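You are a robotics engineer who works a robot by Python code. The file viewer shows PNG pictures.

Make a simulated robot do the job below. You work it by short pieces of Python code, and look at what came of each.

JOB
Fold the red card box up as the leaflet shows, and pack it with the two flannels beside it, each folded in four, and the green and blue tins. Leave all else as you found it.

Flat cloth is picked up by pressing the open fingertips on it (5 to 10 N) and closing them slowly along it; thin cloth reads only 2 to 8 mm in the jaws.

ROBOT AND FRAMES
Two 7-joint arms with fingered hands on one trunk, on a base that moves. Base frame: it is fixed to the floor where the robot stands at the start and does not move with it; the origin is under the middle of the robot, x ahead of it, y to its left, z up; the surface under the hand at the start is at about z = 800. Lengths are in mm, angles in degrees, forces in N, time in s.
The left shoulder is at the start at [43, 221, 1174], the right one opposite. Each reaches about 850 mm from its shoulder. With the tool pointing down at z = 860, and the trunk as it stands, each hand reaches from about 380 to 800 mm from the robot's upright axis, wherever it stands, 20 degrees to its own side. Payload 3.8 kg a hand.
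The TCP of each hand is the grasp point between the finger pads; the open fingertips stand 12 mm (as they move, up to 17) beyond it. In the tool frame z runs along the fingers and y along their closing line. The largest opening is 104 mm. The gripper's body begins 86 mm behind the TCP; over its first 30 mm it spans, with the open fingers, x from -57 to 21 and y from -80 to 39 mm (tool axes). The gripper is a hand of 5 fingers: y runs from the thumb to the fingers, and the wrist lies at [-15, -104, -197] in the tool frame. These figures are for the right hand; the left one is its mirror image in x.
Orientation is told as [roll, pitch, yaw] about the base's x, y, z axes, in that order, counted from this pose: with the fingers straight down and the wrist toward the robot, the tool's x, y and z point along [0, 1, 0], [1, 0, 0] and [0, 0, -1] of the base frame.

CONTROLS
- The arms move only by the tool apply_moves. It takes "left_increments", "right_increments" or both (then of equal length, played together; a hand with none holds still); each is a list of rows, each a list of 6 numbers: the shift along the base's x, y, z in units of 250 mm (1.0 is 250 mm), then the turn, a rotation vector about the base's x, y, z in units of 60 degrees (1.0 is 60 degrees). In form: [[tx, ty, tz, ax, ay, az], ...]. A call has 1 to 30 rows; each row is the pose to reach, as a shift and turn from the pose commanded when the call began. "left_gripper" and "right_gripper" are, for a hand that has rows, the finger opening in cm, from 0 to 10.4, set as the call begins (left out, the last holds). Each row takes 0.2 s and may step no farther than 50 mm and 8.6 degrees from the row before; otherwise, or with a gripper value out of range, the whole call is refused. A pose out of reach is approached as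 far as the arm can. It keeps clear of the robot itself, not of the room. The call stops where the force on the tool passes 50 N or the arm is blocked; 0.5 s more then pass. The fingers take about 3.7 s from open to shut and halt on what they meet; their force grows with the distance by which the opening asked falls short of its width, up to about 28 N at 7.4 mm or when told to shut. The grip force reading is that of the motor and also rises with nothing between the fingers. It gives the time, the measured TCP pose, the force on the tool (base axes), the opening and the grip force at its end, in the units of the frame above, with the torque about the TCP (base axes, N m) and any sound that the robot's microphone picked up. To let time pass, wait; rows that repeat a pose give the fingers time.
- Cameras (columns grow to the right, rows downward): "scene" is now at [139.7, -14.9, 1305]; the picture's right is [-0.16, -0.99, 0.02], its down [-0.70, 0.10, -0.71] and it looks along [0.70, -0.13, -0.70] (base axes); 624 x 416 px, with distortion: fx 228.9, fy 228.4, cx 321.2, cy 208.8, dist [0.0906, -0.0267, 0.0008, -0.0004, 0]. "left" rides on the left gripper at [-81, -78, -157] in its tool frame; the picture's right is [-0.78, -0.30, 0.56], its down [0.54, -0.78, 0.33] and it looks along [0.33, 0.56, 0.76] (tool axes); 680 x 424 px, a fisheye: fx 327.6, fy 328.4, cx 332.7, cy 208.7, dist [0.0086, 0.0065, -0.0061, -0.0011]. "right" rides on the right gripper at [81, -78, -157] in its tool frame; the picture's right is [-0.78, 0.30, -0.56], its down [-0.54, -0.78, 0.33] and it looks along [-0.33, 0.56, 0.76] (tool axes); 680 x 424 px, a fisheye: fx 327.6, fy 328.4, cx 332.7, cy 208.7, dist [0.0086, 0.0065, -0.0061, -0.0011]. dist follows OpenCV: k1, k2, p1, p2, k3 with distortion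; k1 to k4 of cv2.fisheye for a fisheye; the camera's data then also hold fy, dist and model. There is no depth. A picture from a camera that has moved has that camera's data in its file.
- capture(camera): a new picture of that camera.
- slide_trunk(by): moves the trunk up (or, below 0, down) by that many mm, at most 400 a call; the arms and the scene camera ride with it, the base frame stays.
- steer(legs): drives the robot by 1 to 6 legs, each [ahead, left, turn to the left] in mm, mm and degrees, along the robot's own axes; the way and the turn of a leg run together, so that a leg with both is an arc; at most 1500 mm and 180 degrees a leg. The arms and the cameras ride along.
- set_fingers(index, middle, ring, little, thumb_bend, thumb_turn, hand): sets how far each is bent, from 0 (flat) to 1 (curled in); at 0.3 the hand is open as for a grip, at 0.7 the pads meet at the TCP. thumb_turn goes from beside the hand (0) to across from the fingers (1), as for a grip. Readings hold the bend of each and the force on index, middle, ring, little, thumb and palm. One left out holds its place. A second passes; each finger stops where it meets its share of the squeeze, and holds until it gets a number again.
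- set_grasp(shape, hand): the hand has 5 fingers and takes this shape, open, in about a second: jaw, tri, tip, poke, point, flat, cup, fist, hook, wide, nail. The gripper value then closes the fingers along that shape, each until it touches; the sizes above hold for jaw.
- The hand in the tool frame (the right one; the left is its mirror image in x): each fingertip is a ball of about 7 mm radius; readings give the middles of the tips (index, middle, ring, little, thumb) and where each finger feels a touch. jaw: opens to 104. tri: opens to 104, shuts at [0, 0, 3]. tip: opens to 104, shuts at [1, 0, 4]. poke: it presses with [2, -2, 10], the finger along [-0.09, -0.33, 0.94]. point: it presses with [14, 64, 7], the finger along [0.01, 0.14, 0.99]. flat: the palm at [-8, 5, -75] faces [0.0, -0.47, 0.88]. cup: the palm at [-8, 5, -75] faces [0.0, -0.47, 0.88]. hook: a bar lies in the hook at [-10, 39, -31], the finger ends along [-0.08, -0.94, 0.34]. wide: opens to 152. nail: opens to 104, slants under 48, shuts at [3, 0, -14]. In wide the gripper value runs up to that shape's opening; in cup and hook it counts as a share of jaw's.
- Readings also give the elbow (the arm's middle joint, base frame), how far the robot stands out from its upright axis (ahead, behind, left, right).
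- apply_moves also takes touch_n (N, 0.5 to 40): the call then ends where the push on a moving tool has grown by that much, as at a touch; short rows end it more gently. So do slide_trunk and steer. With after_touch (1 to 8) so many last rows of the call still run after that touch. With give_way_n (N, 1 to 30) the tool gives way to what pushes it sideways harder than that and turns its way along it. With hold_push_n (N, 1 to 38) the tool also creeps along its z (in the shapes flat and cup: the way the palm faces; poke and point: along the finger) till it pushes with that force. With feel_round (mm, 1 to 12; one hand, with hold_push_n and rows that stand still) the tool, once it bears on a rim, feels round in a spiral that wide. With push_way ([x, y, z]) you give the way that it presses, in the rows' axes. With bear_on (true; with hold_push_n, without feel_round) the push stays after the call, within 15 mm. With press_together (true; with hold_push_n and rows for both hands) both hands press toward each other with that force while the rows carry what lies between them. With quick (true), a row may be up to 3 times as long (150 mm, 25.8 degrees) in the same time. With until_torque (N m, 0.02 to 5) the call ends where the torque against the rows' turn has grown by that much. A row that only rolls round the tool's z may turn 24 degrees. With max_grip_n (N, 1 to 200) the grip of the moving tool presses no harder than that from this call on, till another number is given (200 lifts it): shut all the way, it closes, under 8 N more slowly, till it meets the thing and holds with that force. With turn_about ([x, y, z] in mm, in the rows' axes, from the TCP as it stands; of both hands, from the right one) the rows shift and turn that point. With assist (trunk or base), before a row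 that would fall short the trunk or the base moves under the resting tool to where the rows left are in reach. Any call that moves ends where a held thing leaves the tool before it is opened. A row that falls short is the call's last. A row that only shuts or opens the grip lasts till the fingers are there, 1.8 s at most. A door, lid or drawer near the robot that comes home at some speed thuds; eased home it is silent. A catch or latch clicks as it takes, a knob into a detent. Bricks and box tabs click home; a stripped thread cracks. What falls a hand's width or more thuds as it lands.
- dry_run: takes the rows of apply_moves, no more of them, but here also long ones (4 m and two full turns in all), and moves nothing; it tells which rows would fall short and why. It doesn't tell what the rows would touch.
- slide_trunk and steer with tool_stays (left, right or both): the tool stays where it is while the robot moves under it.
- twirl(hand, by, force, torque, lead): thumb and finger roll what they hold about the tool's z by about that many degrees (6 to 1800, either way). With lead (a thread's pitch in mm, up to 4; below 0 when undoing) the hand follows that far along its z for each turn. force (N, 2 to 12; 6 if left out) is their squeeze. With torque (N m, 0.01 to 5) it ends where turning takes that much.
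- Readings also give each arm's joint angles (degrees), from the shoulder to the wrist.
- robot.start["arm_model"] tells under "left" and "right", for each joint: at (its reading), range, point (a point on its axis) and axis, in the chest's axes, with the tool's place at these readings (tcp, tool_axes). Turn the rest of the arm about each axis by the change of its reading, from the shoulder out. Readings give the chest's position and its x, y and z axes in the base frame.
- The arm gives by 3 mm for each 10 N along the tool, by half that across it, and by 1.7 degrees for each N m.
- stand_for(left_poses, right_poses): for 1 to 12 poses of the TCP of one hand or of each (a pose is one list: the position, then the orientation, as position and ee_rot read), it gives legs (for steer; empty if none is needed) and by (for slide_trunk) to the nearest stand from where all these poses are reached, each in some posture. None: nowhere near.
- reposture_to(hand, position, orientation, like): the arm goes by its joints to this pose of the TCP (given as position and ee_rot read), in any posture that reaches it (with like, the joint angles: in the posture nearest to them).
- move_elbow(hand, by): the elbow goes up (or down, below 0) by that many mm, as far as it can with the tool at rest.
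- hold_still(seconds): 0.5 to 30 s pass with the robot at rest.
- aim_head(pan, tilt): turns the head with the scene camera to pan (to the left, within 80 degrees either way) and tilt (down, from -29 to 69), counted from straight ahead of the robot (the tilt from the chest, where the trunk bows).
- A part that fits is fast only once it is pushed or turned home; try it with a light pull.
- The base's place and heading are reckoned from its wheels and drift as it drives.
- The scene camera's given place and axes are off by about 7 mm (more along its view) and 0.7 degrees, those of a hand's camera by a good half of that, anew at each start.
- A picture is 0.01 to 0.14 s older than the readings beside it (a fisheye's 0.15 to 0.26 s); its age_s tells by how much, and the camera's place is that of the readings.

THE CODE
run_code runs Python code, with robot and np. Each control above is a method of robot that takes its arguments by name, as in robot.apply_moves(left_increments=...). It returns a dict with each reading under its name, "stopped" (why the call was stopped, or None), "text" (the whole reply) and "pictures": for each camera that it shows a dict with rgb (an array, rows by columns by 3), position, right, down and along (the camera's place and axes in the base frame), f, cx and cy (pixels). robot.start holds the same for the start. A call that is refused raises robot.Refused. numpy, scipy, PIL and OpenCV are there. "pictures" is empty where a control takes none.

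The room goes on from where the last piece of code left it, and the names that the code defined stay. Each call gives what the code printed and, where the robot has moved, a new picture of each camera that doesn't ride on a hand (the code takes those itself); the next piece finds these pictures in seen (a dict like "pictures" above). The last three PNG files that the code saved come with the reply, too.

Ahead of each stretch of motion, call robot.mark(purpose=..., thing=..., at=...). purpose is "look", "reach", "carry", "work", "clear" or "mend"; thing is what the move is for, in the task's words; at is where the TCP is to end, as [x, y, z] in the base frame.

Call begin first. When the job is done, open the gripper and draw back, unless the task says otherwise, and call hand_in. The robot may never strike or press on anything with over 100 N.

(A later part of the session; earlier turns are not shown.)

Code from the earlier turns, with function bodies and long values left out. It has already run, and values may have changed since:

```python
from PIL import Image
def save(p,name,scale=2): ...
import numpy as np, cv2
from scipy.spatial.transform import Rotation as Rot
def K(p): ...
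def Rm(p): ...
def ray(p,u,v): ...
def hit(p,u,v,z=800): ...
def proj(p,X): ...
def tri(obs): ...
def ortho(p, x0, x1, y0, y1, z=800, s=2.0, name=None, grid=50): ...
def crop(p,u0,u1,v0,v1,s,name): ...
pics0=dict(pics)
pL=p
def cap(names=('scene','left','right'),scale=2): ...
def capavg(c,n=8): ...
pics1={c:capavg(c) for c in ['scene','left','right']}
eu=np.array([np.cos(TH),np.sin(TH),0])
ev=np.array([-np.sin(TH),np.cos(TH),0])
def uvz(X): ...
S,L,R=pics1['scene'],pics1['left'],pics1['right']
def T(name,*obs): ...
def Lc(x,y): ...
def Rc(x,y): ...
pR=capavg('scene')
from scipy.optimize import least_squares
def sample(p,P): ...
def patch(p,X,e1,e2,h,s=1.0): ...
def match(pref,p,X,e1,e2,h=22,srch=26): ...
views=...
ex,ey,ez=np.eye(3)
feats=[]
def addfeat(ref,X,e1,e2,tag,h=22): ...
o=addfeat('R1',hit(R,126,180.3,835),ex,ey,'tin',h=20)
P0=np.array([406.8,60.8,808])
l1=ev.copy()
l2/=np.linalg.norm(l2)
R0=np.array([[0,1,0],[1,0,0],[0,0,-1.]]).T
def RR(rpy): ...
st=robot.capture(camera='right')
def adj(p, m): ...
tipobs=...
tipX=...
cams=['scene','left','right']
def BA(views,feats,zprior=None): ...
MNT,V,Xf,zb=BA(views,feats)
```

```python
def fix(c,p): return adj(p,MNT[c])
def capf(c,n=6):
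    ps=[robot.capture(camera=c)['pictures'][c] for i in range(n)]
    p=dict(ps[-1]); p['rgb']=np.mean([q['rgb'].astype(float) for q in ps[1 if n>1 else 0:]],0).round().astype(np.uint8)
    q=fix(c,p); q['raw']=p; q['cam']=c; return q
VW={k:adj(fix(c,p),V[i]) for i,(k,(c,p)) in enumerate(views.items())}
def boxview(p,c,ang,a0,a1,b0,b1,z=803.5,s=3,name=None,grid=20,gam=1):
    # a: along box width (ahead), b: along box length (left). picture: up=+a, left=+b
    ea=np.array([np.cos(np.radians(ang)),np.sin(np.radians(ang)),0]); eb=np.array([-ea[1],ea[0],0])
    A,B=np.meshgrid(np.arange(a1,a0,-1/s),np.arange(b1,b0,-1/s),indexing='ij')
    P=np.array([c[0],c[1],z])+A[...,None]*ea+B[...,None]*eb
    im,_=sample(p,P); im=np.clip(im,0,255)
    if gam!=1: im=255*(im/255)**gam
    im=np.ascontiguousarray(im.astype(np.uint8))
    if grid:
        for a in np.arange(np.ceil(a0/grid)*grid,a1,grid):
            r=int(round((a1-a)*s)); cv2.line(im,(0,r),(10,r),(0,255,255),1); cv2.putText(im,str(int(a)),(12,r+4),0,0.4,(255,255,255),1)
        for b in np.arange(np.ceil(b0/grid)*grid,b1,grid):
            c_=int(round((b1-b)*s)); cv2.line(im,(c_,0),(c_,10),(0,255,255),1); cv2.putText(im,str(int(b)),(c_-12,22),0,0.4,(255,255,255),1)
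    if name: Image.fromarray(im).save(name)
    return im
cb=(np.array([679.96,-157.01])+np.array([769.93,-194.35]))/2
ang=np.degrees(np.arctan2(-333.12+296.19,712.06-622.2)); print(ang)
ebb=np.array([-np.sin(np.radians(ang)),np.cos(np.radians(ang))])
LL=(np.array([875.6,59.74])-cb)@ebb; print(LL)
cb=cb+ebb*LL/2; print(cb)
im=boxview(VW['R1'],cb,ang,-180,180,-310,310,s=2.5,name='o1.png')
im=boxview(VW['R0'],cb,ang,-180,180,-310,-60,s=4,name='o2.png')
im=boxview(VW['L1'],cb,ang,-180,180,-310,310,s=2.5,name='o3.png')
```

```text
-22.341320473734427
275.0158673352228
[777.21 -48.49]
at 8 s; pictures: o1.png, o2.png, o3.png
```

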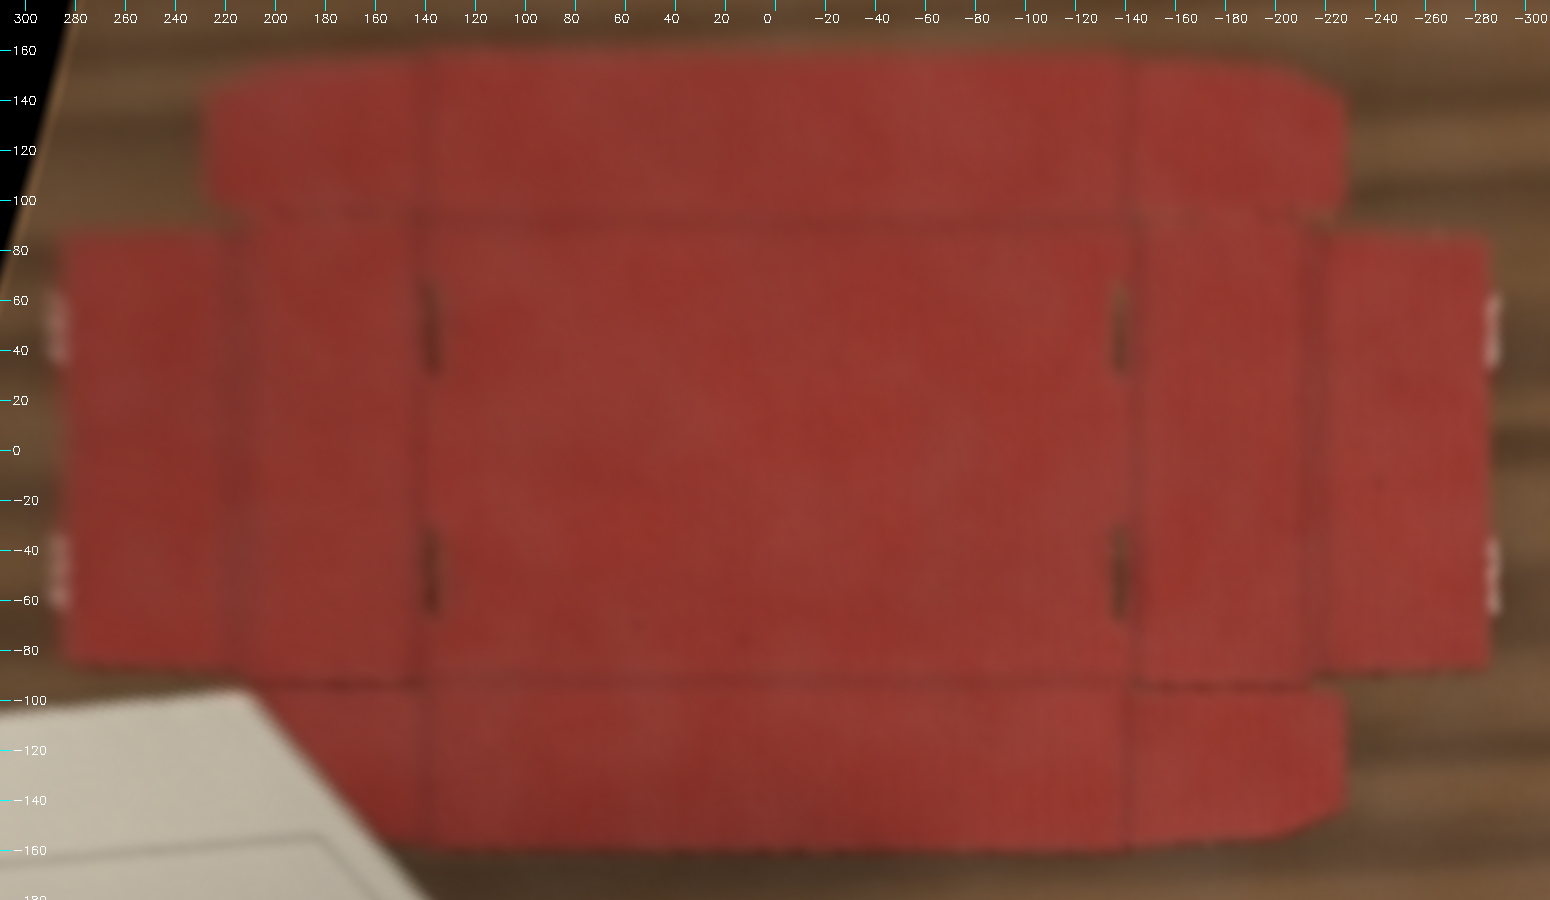

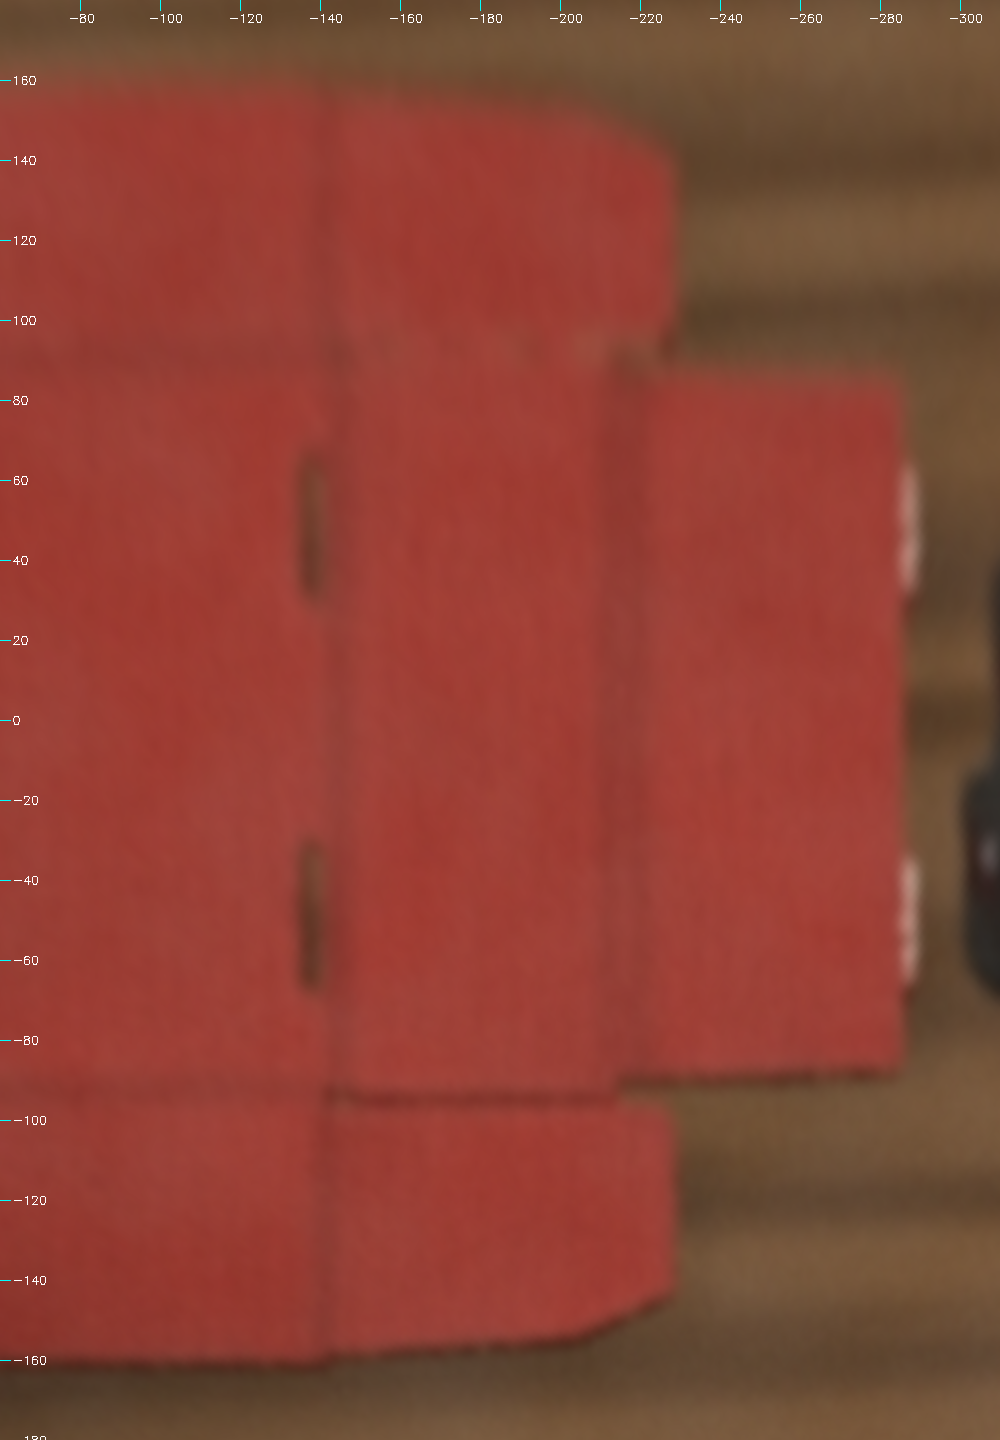

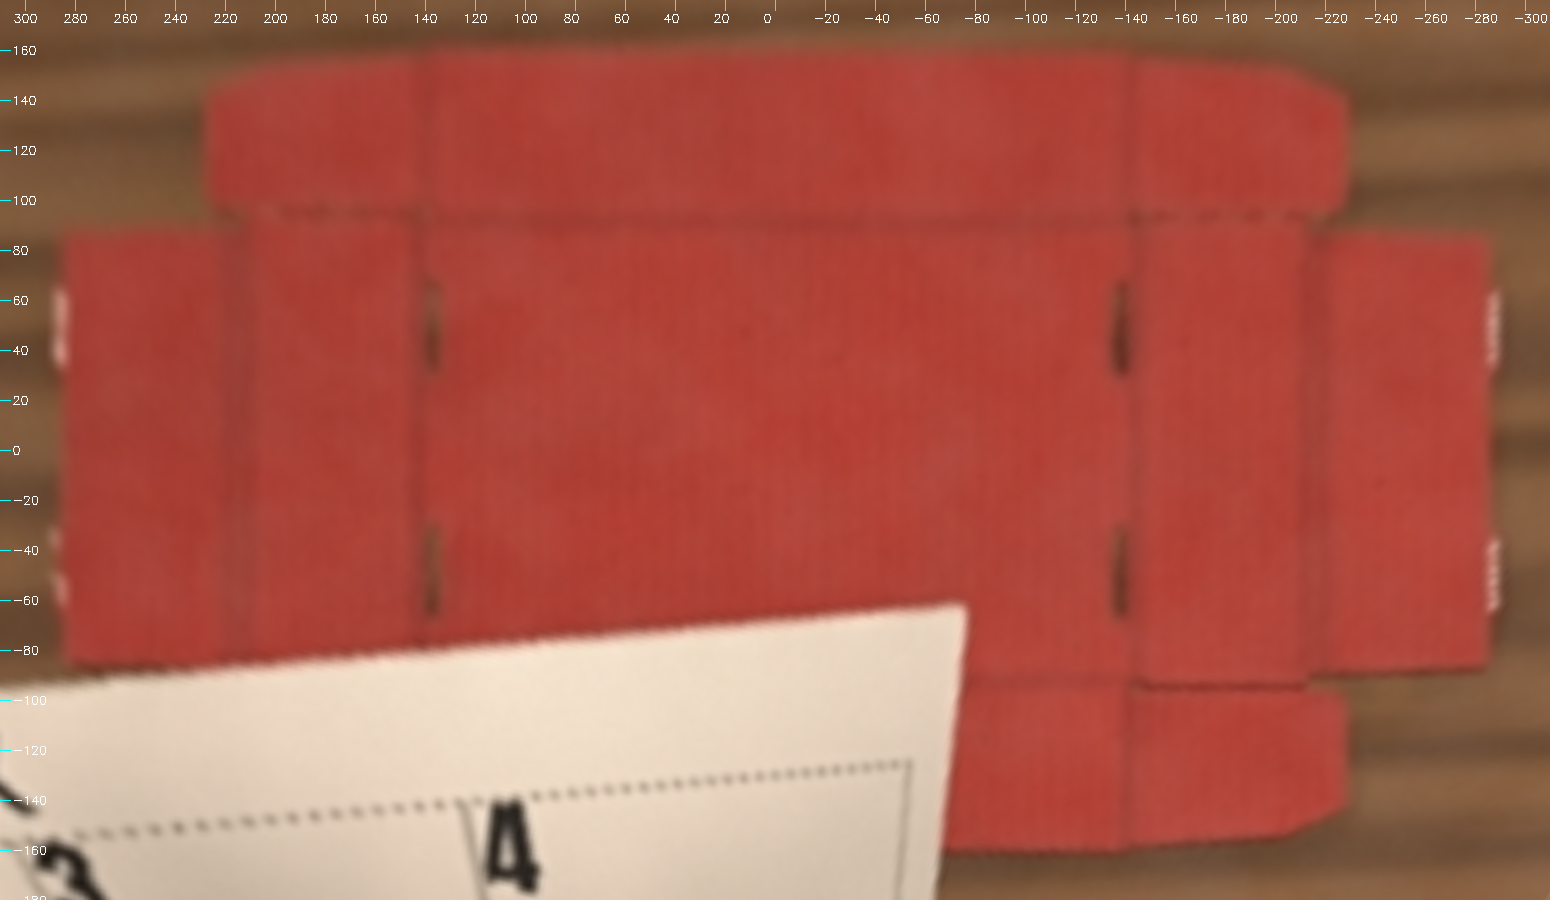

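```python
from scipy.spatial.transform import Slerp
from scipy.interpolate import CubicSpline, PchipInterpolator
ST={}
def upd(r):
    global ST
    ST={k:v for k,v in r.items() if k!='pictures'}
    return r
def P(h): return np.array(ST[h+'_position'],float)
def O(h): return RR(ST[h+'_ee_rot'])
def tips(h): return P(h)+np.array(ST[h+'_fingertips'])@O(h).T
def show(r=None,hands=('left','right')):
    r=r or ST
    print('t',r.get('clock'),'stopped:',r.get('stopped'),'| base',r.get('robot x, y, heading'),'chest',r.get('chest position'))
    for h in hands:
        print(' ',h,r[h+'_position'],r[h+'_ee_rot'],'F',r[h+'_contact_force'],'w',r[h+'_grip_width'],r[h+'_shape'],'ff',r[h+'_finger forces'],'elb',r[h+'_elbow'],'q',r[h+'_joint angles'])
    known=('clock','left_','right_','trunk travel','robot x','stands out','chest ','head pan')
    for l in r['text'].split('\n'):
        if not l.startswith(known) or 'touch' in l or 'mean' in l: print('   >',l)
CMD={}
def setcmd(h): CMD[h]=(P(h),O(h))
def asR(o): o=np.array(o,float); return RR(o) if o.shape==(3,) else o
def dense(h,wps,smooth=True,start=None):
    p0,R_=start or CMD[h]
    ps=[p0]+[np.array(w[0],float) for w in wps]; Rs=[R_]
    for w in wps: Rs.append(Rs[-1] if w[1] is None else asR(w[1]))
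    d=[max(np.linalg.norm(ps[i+1]-ps[i])/50,np.degrees(Rot.from_matrix(Rs[i+1]@Rs[i].T).magnitude())/8.6,1e-3) for i in range(len(wps))]
    t=np.concatenate([[0],np.cumsum(d)])
    sl=Slerp(t,Rot.from_matrix(np.array(Rs)))
    f=PchipInterpolator(t,np.array(ps)) if smooth and len(wps)>1 else (lambda x: np.stack([np.interp(x,t,np.array(ps)[:,k]) for k in range(3)],-1))
    return t[-1],f,sl
def mkrows(h,poses,start=None):
    p0,R_=start or CMD[h]
    return [list(map(float,np.concatenate([(np.array(p)-p0)/250,np.degrees(Rot.from_matrix(asR(R)@R_.T).as_rotvec())/60]))) for p,R in poses]
def ease(n,e=0.5):
    s=np.arange(1,n+1)/n; return (1-e)*s+e*(0.5-0.5*np.cos(np.pi*s))
def plan(left=None,right=None,n=None,speed=0.8,smooth=True,e=0.4,hold=0):
    D={h:dense(h,w,smooth) for h,w in(('left',left),('right',right)) if w}
    n=n or max(2,int(np.ceil(max(d[0] for d in D.values())/speed)))
    while True:
        out={};ok=True
        for h,(T_,f,sl) in D.items():
            ts=np.clip(ease(n,e)*T_,0,T_); ps=f(ts); Rs=sl(ts).as_matrix()
            pp=np.vstack([CMD[h][0],ps]); RRs=Rot.from_matrix(np.concatenate([[CMD[h][1]],Rs]))
            if np.linalg.norm(np.diff(pp,axis=0),axis=1).max()>49 or np.degrees((RRs[1:]*RRs[:-1].inv()).magnitude()).max()>8.4: ok=False
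            out[h]=list(zip(ps,Rs))+[(ps[-1],Rs[-1])]*hold
        if ok: return out
        n+=1
def play(out,quiet=False,**kw):
    n=len(next(iter(out.values())))
    for i in range(0,n,30):
        a={h+'_increments':mkrows(h,out[h][i:i+30]) for h in out}
        r=upd(robot.apply_moves(**a,**kw))
        for h in out:
            p,R_=out[h][min(i+30,n)-1]
            if r['stopped'] or kw.get('hold_push_n') or kw.get('give_way_n') or np.linalg.norm(P(h)-p)>8: setcmd(h)
            else: CMD[h]=(np.array(p,float),asR(R_))
        if r['stopped']: break
    if not quiet: show(r,tuple(out))
    return r
def go(left=None,right=None,n=None,speed=0.8,smooth=True,e=0.4,hold=0,**kw):
    return play(plan(left,right,n,speed,smooth,e,hold),**kw)
def dry(left=None,right=None):
    a={}
    for h,w in(('left',left),('right',right)):
        if w:
            ps=[];Rl=CMD[h][1]
            for p,o in w:
                Rl=Rl if o is None else asR(o); ps.append((p,Rl))
            a[h+'_increments']=mkrows(h,ps)
    r=robot.dry_run(**a); print('dry:',r['text']); return r
def mark(purpose,thing,at): robot.mark(purpose=purpose,thing=thing,at=[float(x) for x in at])
def Rz(d): return Rot.from_euler('z',d,degrees=True).as_matrix()
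def xy(u,v): return (u*eu+v*ev)[:2]
BOX=dict(c=np.array([777.2,-48.5]),ang=-22.3)
def B(a,b,z,box=None):
    box=box or BOX; return Rz(box['ang'])@np.array([a,b,0.])+np.array([box['c'][0],box['c'][1],z])
mark('reach','red card box blank',B(-60,-105,830))
r=upd(robot.slide_trunk(by=-200)); show(r); setcmd('left'); setcmd('right')
r=upd(robot.aim_head(pan=-20,tilt=42))
path=[dict(c=xy(757,183),ang=-22.3),dict(c=xy(755,-100),ang=-19),dict(c=xy(720,-235),ang=-13),dict(c=xy(600,-250),ang=-5),dict(c=xy(485,-235),ang=0)]
print(uvz(B(0,0,0)))
w=[(B(-60,-105,814,b),[0,0,b['ang']+17]) for b in [BOX]+path[1:]]
for x in w: print(x)
dry(right=[(B(-60,-105,840),[0,0,-5.3])]+w)
```

```text
t 10.5 stopped: None | base [-0.7, 1.8, -0.1] chest [2.7, 0.2, 1176.7]
  left [478.4, 216.3, 990.9] [0.1, -0.7, 0.2] F [0.1, 0.3, 0.4] w 103.7 jaw ff [0.0, 0.0, 0.1, 0.0, 0.0, 0.0] elb [176.9, 397.9, 981.1] q [34.6, 38.8, -15.3, 127.4, 34.2, -102.1, 33.9]
  right [394.8, -240.7, 991.5] [0.4, -0.1, -0.3] F [0.1, 0.0, 0.1] w 103.7 jaw ff [0.0, 0.0, 0.0, 0.0, 0.0, 0.0] elb [80.0, -506.0, 1233.1] q [-0.7, 102.0, 9.1, 143.9, 64.7, -62.4, 66.3]
[756.8 183.5   0. ]
(array([ 681.84, -122.88,  814.  ]), [0, 0, -5.300000000000001])
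(array([ 600.75, -398.53,  814.  ]), [0, 0, -2])
(array([ 536.23, -526.21,  814.  ]), [0, 0, 4])
(array([ 430.32, -515.62,  814.  ]), [0, 0, 12])
(array([ 333.82, -472.91,  814.  ]), [0, 0, 17])
dry: right hand would fall short: row 1, 2, 3 (row 1: joint 1, 2 at its end (1 is at the shoulder); short by 90.0 mm and 2.0 degrees; another posture of the arm reaches the last pose; with assist the robot looks for a place from which the rows are in reach)
right fingertips at the last pose, as now bent (base frame): [[388.0, -450.0, 810.0], [394.0, -466.0, 809.0], [399.0, -483.0, 813.0], [402.0, -498.0, 832.0], [278.0, -490.0, 811.0]]
at 12 s; pictures: scene
```

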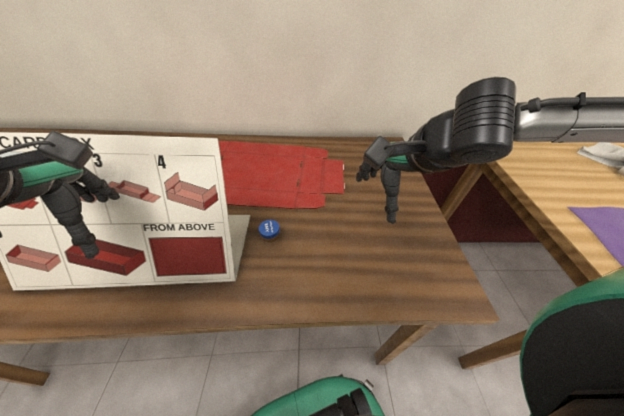

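```python
AM=robot.start['arm_model']
def chest(st=None):
    st=st or ST; C=np.array(st['chest axes']).T; U,_,Vt=np.linalg.svd(C); return np.array(st['chest position'],float),U@Vt
def rotm(ax,t):
    ax=ax/np.linalg.norm(ax); Kx=np.array([[0,-ax[2],ax[1]],[ax[2],0,-ax[0]],[-ax[1],ax[0],0]]); return np.eye(3)+np.sin(t)*Kx+(1-np.cos(t))*Kx@Kx
def fk(h,q,ch=None):
    m=AM[h]; c,C=ch or chest(); Rr=np.eye(3); t=np.zeros(3); pts=[]
    for i in range(7):
        pt=np.array(m['point'][i]); pts.append(c+C@(Rr@pt+t))
        Ri=rotm(np.array(m['axis'][i]),np.radians(q[i]-m['at'][i])); t=t+Rr@(pt-Ri@pt); Rr=Rr@Ri
    return c+C@(Rr@np.array(m['tcp'])+t),C@Rr@np.array(m['tool_axes']).T,np.array(pts)
def ik(h,p,R_,q0,ch=None,w=0.02,qpref=None):
    rg=np.array(AM[h]['range']); R_=asR(R_); qp=np.array(q0 if qpref is None else qpref,float)
    def f(q):
        a,b,_=fk(h,q,ch); return np.concatenate([a-p,3*np.degrees(Rot.from_matrix(b@R_.T).as_rotvec()),w*(q-qp)])
    s=least_squares(f,np.clip(q0,rg[:,0]+2.1,rg[:,1]-2.1),bounds=(rg[:,0]+2,rg[:,1]-2),max_nfev=60)
    return s.x,np.linalg.norm(s.fun[:6])
for h in['left','right']:
    a,b,pts=fk(h,ST[h+'_joint angles']); print(a,P(h),pts[3],ST[h+'_elbow'],np.array(ST['chest axes']))
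q=np.array([37.5,45.9,-20.6,127.2,39.2,-97.8,39.5])
for p,o in [(B(-60,-105,860),[0,0,-5.3])]+w:
    q,e_=ik('right',p,o,q); print(p,q,round(e_,1),fk('right',q)[2][3])
```

```text
[478.1  215.12 990.08] [478.4 215.3 989.9] [177.34 397.54 980.17] [176.9, 398.0, 980.1] [[ 0.99  0.   -0.11]
 [ 0.    1.    0.  ]
 [ 0.11  0.    0.99]]
[ 395.1  -241.06  990.03] [ 395.5 -240.8  990.3] [  80.29 -505.66 1233.72] [80.1, -506.0, 1233.9] [[ 0.99  0.   -0.11]
 [ 0.    1.    0.  ]
 [ 0.11  0.    0.99]]
[ 681.84 -122.88  860.  ] [ 58.35  13.57 -40.59  65.51  18.32 -71.42  35.84] 0.0 [ 283.21 -271.05 1011.47]
[ 681.84 -122.88  814.  ] [ 56.01  12.44 -41.78  60.74  16.71 -65.17  36.64] 0.0 [ 276.98 -264.92 1000.84]
[ 600.75 -398.53  814.  ] [ 34.88  45.91 -21.16  78.99  44.   -58.78   9.68] 0.0 [ 166.99 -423.51  999.74]
[ 536.23 -526.21  814.  ] [ 22.15  55.98  -5.55  72.9   66.08 -55.8  -18.32] 0.0 [ 115.56 -461.63 1020.56]
[ 430.32 -515.62  814.  ] [-10.13  50.22  25.93  93.78  69.18 -62.74 -28.56] 0.0 [  17.37 -453.86  995.2 ]
[ 333.82 -472.91  814.  ] [-29.82  36.6   42.29 113.61  69.95 -67.54 -34.56] 0.0 [ -71.68 -411.25  980.12]
at 12 s; pictures: none, as the robot has not moved
```

```python
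LEAF0=xy(370,176).tolist()+[803]; LEAF0=np.array(LEAF0); LUP=(523-370)*eu+(1062-803)*ez; LH=np.linalg.norm(LUP); LUP/=LH; LW=420
def dleaf(X):
    X=np.atleast_2d(X)-LEAF0; a=np.clip(X@ev,0,LW); b=np.clip(X@LUP,0,LH)
    return np.linalg.norm(X-a[:,None]*ev-b[:,None]*LUP,axis=1)
def handpts(h,p,R_):
    s=1 if h=='right' else -1
    L_=[([81*s,-78,-157],30),([-15*s,-104,-197],62),([-15*s,-65,-155],45),([-17*s,-20,-100],45),([-17*s,35,-70],40),([-17*s,55,-20],35),([0,-55,-15],15)]
    return np.array([p+R_@np.array(a) for a,_ in L_]),np.array([r for _,r in L_])
def armclear(h,q,ch=None):
    p,R_,pts=fk(h,q,ch); X,r=handpts(h,p,R_)
    fa=pts[3]+np.linspace(0,1,10)[:,None]*(pts[5]-pts[3])
    return round(float((dleaf(X)-r).min())),round(float((dleaf(fa)-np.array([65]+[40]*9)).min()))
tgt=B(-60,-105,862); qt,e_=ik('right',tgt,[0,0,-5.3],np.array([40,45,-25,70,40,-65,35.]),w=0.05); print(qt,e_)
q0=np.array(ST['right_joint angles'])
for s in np.linspace(0,1,11):
    q=q0+(qt-q0)*s; p,R_,pts=fk('right',q); print(p,pts[3],armclear('right',q))
dry(right=[([480,-260,900],[0,0,0]),([600,-220,870],None),(tgt,[0,0,-5.3])]+w)
```

```text
[ 59.84  15.08 -43.73  65.68  20.83 -71.07  37.57] 0.049955127297331585
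[ 395.1  -241.06  990.03] [  80.29 -505.66 1233.72] (255, 356)
[ 443.44 -282.45 1001.26] [  72.68 -512.51 1190.85] (272, 366)
[ 481.61 -321.05  999.06] [  74.37 -511.84 1147.06] (281, 378)
[ 513.47 -349.37  983.58] [  85.26 -503.65 1105.02] (288, 383)
[ 542.46 -361.98  958.05] [ 104.53 -488.18 1067.29] (287, 379)
[ 570.62 -356.12  927.6 ] [ 130.72 -465.83 1036.12] (274, 361)
[ 598.33 -331.86  897.87] [ 161.81 -437.22 1013.25] (247, 331)
[ 624.68 -291.75  873.76] [ 195.44 -403.11  999.85] (208, 287)
[ 648.17 -240.14  858.75] [ 229.02 -364.43  996.39] (159, 233)
[ 667.43 -182.18  854.65] [ 259.93 -322.19 1002.61] (106, 171)
[ 681.83 -122.9   862.  ] [ 285.77 -277.5  1017.58] (58, 104)
dry: right hand would fall short: row 3, 4, 5 (row 3: joint 1, 2 at its end (1 is at the shoulder); short by 83.0 mm and 4.0 degrees; another posture of the arm reaches the last pose; with assist the robot looks for a place from which the rows are in reach)
right fingertips at the last pose, as now bent (base frame): [[388.0, -450.0, 810.0], [394.0, -466.0, 809.0], [399.0, -483.0, 813.0], [402.0, -498.0, 832.0], [278.0, -490.0, 811.0]]
at 12 s; pictures: scene
```

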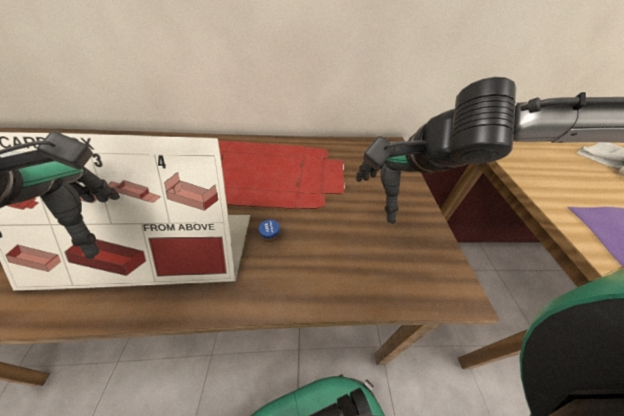

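```python
mark('reach','red card box blank',B(-60,-105,814))
r=upd(robot.reposture_to(hand='right',position=[float(x) for x in tgt],orientation=[0,0,-5.3],like=[float(x) for x in qt])); show(r,('right',)); setcmd('right')
dry(right=w)
pr=capf('right'); save(pr,'right.png')
```

```text
t 15.1 stopped: None | base [-0.7, 1.8, -0.1] chest [3.0, -0.2, 1177.5]
  right [681.9, -122.9, 862.3] [0.1, 0.0, -5.3] F [-0.2, 0.0, 0.0] w 103.7 jaw ff [0.0, 0.0, 0.0, 0.0, 0.0, 0.0] elb [284.8, -275.1, 1016.0] q [59.2, 14.6, -42.5, 65.6, 20.0, -71.1, 36.9]
dry: every row is in reach
right fingertips at the last pose, as now bent (base frame): [[387.0, -450.0, 811.0], [393.0, -466.0, 810.0], [398.0, -482.0, 814.0], [401.0, -497.0, 833.0], [277.0, -490.0, 812.0]]
at 15 s; pictures: scene, right.png
```

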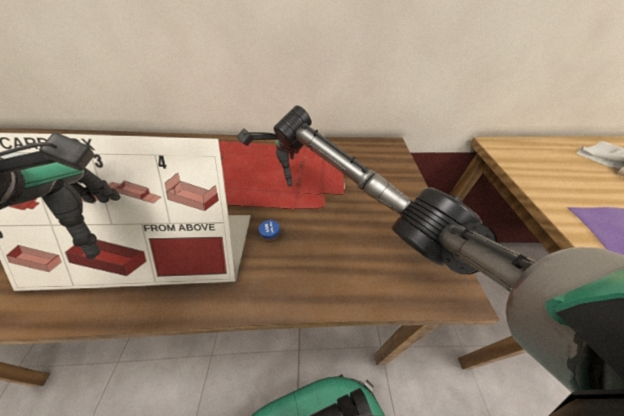

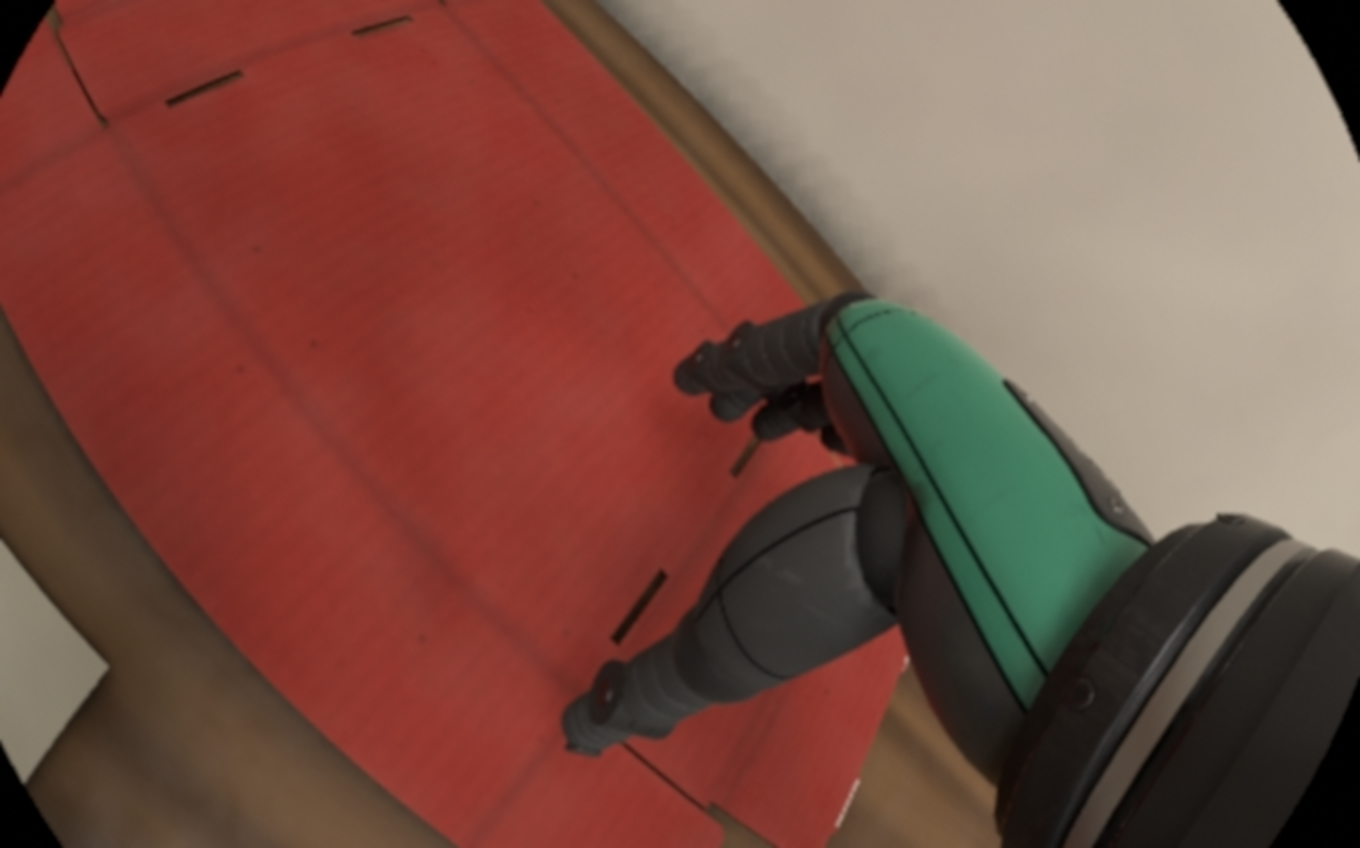

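```python
go(right=[(B(-60,-105,824),None)],quiet=True)
go(right=[(B(-60,-105,804),None)],n=4,e=0,touch_n=4)
print(ST['right_fingertips'])
pr0=capf('right')
z=P('right')[2]
mark('carry','red card box blank',w[-1][0])
p1=B(-60,-105,z,dict(c=xy(757,100),ang=-21.5))
go(right=[(p1,[0,0,-4.5])],n=6,hold_push_n=7)
pr=capf('right'); save(pr,'right.png')
print(np.abs(pr['rgb'].astype(float)-pr0['rgb'])[0:80,60:240].mean())
```

```text
t 17.8 stopped: stopped in row 4 (right hand): the force on the tool changed by as much as was asked; the commanded pose now lies on the row's line, as far along as the tool got | base [-0.6, 1.8, -0.1] chest [2.8, -0.0, 1177.4]
  right [682.6, -123.5, 816.3] [0.2, -0.2, -5.4] F [0.0, 0.0, 0.7] w 103.7 jaw ff [0.0, 0.8, 0.0, 0.0, 0.0, 0.0] elb [278.2, -268.0, 1003.9] q [56.6, 13.2, -43.2, 60.9, 17.8, -64.9, 37.6]
   > right_touch: [-, [-6.4, 62.5, 12.0], -, -, -]
   > right joints allow a turn about the tool's z of: [50.0, -60.0]
   > stopped in row 4 (right hand): the force on the tool changed by as much as was asked; the commanded pose now lies on the row's line, as far along as the tool got
[[5.6, 58.2, 3.5], [-10.7, 59.4, 4.1], [-27.9, 58.5, 0.3], [-43.5, 56.8, -18.8], [0.0, -59.1, 1.9]]
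t 19.5 stopped: None | base [-0.7, 1.8, -0.1] chest [2.2, 0.7, 1177.7]
  right [658.7, -202.4, 816.3] [-0.2, -0.6, -4.2] F [0.6, 2.7, 7.1] w 103.9 jaw ff [0.0, 6.8, 0.1, 0.0, 0.2, 0.1] elb [246.0, -329.1, 991.1] q [49.7, 25.2, -38.7, 72.9, 23.4, -65.0, 32.0]
   > right_touch: [-, [-6.8, 62.5, 10.8], -, -, -]
   > right joints allow a turn about the tool's z of: [70.0, -70.0]
5.129143518518519
at 19 s; pictures: scene, right.png
```

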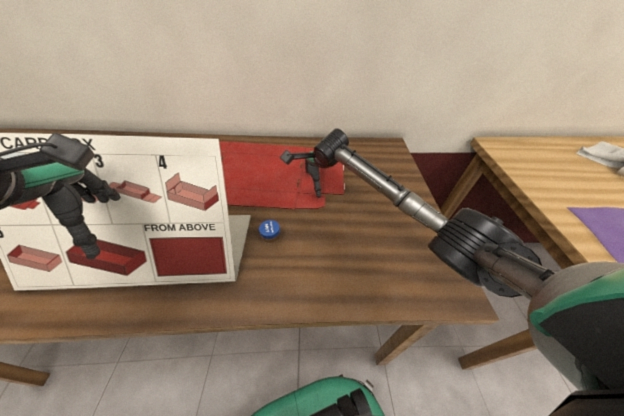

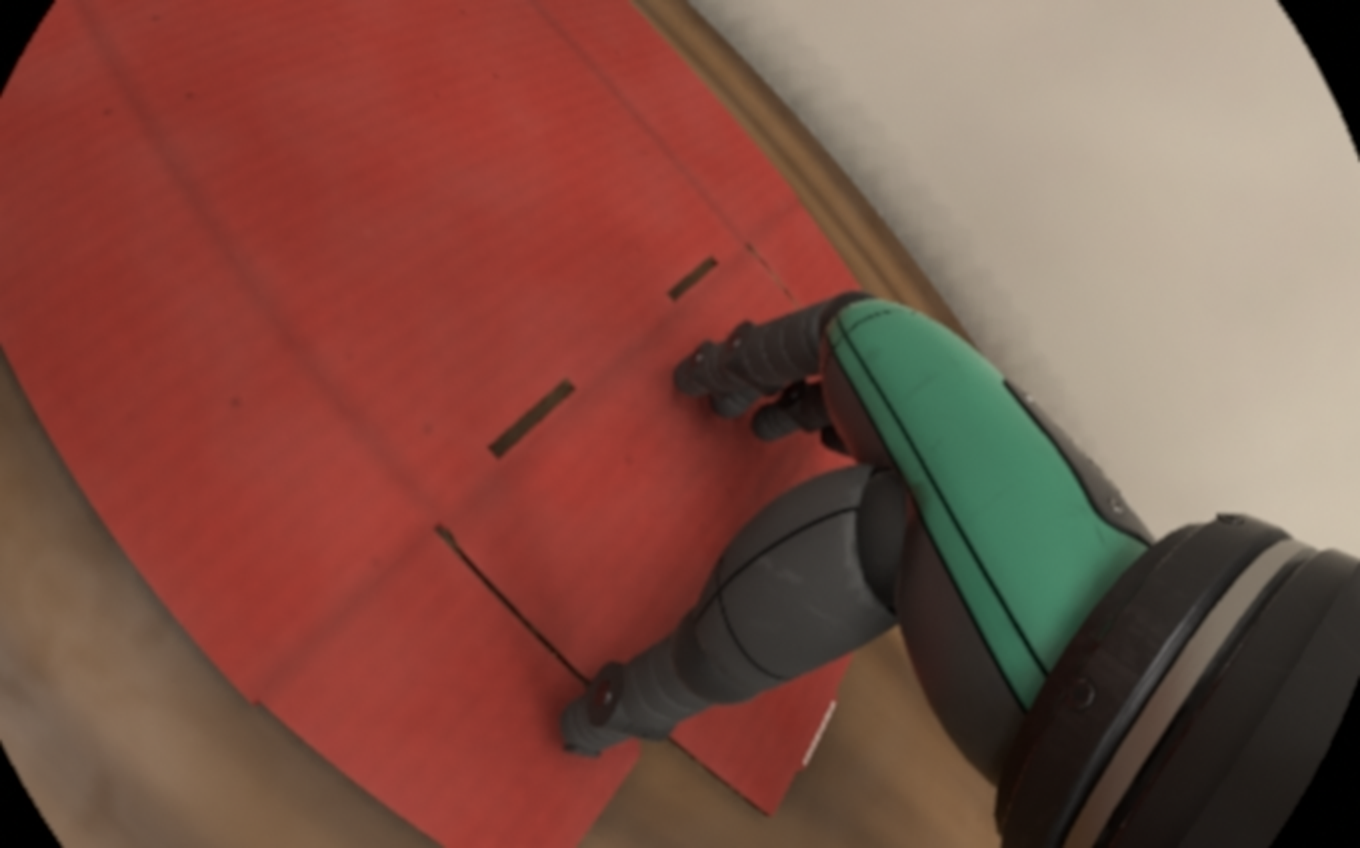

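```python
mark('mend','red card box blank',B(-30,-115,800))
r=upd(robot.set_grasp(shape='wide',hand='right')); show(r,('right',)); print(ST['right_fingertips']); setcmd('right')
tp=np.array(ST['right_fingertips'])
pr=capf('right'); save(pr,'right.png')
boxview(pr,BOX['c'],BOX['ang'],-180,180,-310,100,s=2.5,name='o1.png');
```

```text
t 20.4 stopped: None | base [-0.7, 1.7, -0.1] chest [3.1, 0.0, 1177.6]
  right [657.4, -204.8, 811.2] [-0.4, 0.4, -4.6] F [-0.1, 0.0, 0.2] w 149.6 wide ff [0.0, 0.1, 0.0, 0.1, 0.1, 0.1] elb [246.0, -328.1, 990.8] q [49.8, 25.0, -38.8, 72.1, 23.6, -65.4, 31.9]
[[6.7, 81.5, -13.4], [-10.6, 82.6, -12.1], [-27.8, 81.2, -15.2], [-44.8, 75.8, -35.2], [0.0, -83.1, -13.8]]
at 20 s; pictures: scene, right.png, o1.png
```

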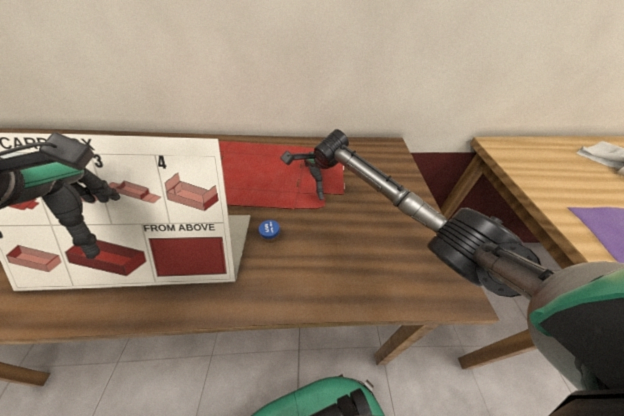

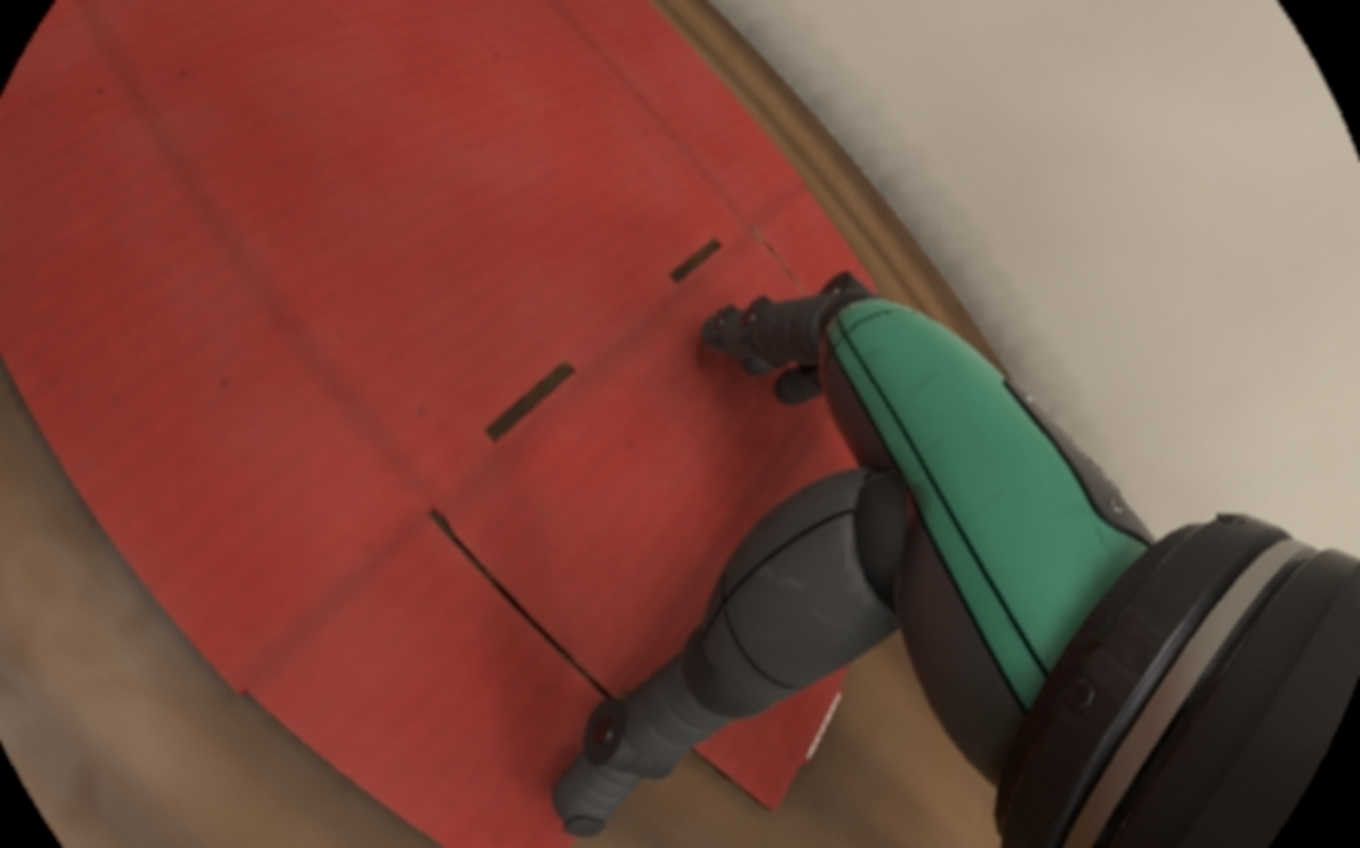

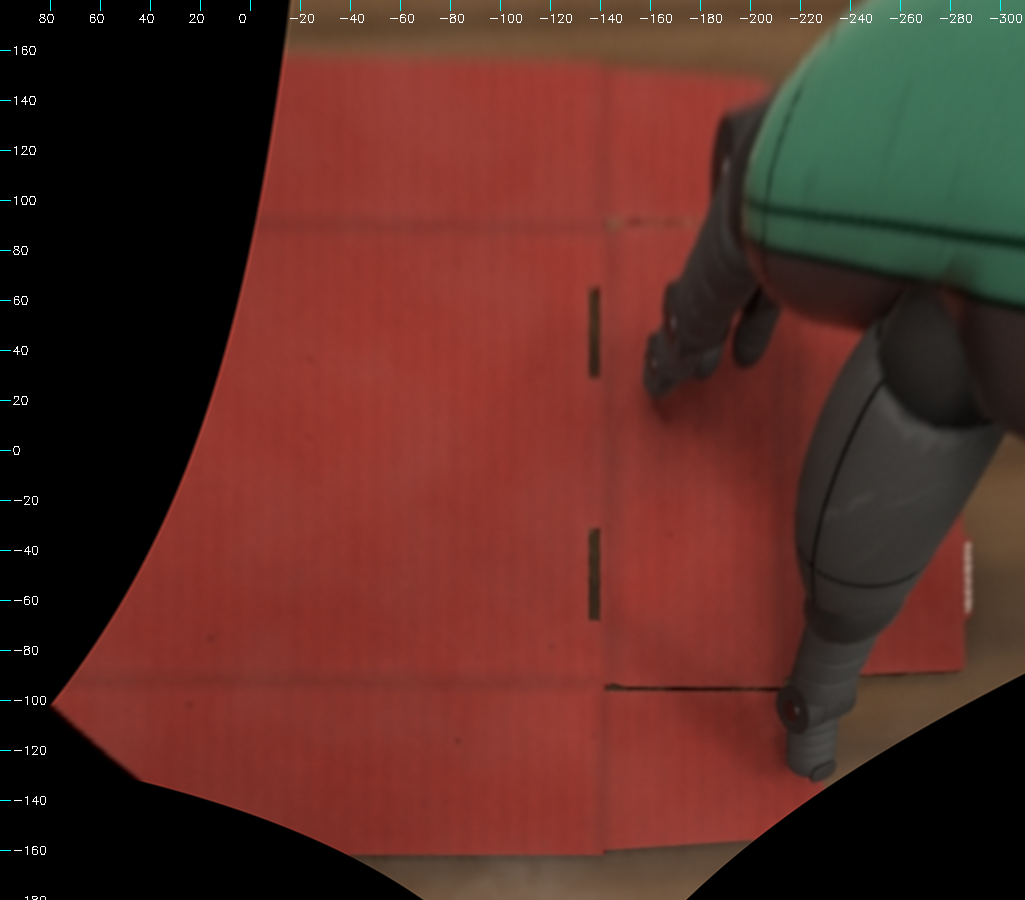

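```python
HA,HB=-45,-115
go(right=[(B(HA,HB,803),[0,-0.3,-7.3])],quiet=True)
go(right=[(B(HA,HB,799),None)],n=2,hold=4,hold_push_n=8)
print(ST['right_fingertips'])
pr0=capf('right'); save(pr0,'right.png')
```

```text
t 22.8 stopped: None | base [-0.7, 1.8, -0.1] chest [1.9, 0.2, 1177.5]
  right [692.4, -136.3, 797.1] [0.2, -0.6, -6.9] F [-1.1, -0.7, 9.8] w 151.0 wide ff [0.0, 3.4, 0.0, 0.0, 6.3, 0.1] elb [280.1, -259.8, 1004.9] q [56.8, 11.5, -41.8, 54.6, 16.1, -60.5, 37.0]
   > left_mean force: [-0.17, 0.31, 0.18]
   > right_mean force: [-0.61, -0.49, 8.73]
   > right_touch: [-, [-7.5, 87.9, -5.9], -, -, [0.0, -83.6, -10.0]]
   > right joints allow a turn about the tool's z of: [40.0, -50.0]
[[5.9, 82.4, -14.1], [-10.3, 84.2, -13.1], [-27.4, 83.8, -17.5], [-46.3, 78.0, -38.3], [0.6, -84.0, -16.3]]
at 23 s; pictures: scene, right.png
```

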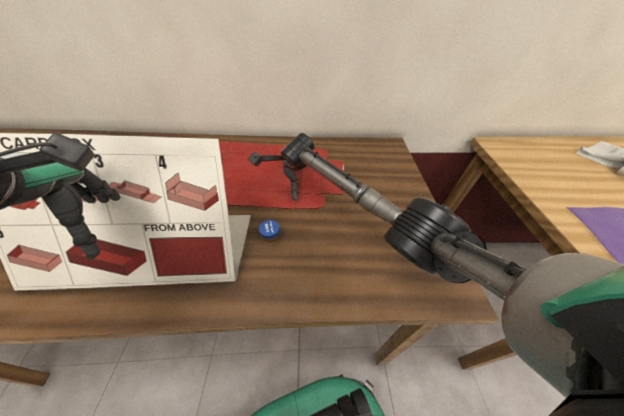

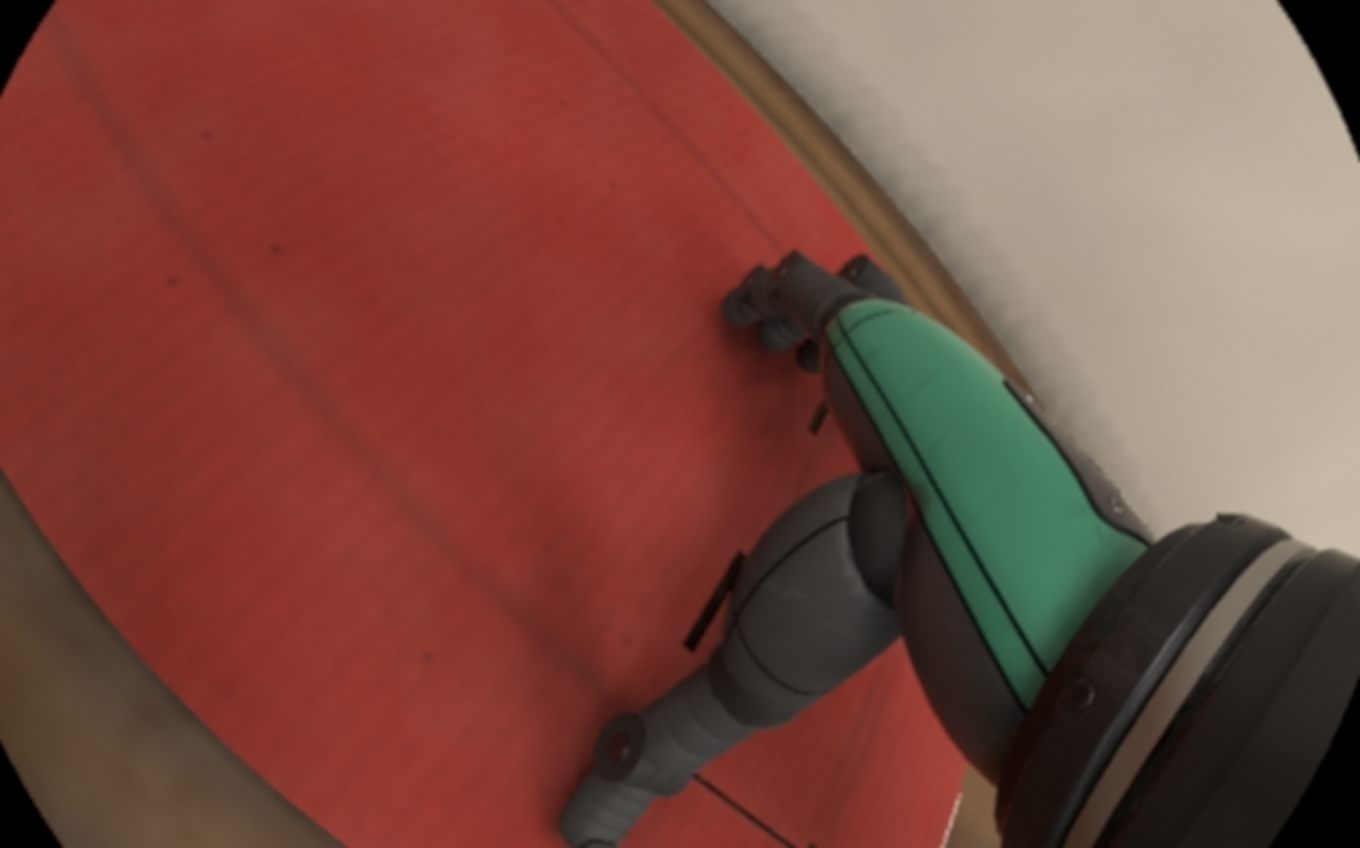

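```python
print(ST['right_bend'])
r=upd(robot.set_fingers(hand='right',index=0.08,middle=0.08,ring=0.08)); show(r,('right',)); print(ST['right_fingertips'],ST['right_bend']); setcmd('right')
pr=capf('right'); save(pr,'right.png')
```

```text
[0.14, 0.15, 0.12, 0.0, 0.0, 1.0]
t 23.8 stopped: None | base [-0.7, 1.8, -0.1] chest [1.2, 0.2, 1177.6]
  right [693.1, -136.8, 799.3] [0.1, -1.7, -7.0] F [-2.0, -0.5, 9.2] w 150.1 fingers ff [1.1, 6.4, 0.0, 0.1, 1.5, 0.0] elb [278.1, -262.0, 1003.1] q [56.2, 12.0, -41.9, 55.8, 15.2, -60.2, 37.8]
   > left_mean force: [-0.15, 0.38, 0.15]
   > right_mean force: [-0.9, -0.73, 8.77]
   > right_touch: [[13.4, 80.2, -3.0], [-7.8, 89.9, -2.3], -, -, [0.0, -84.3, -10.0]]
[[11.8, 80.4, -9.0], [-10.8, 86.8, -7.8], [-30.8, 80.3, -10.2], [-46.3, 78.0, -38.3], [0.6, -84.0, -16.3]] [0.15, 0.14, 0.15, 0.0, 0.0, 1.0]
at 24 s; pictures: scene, right.png
```

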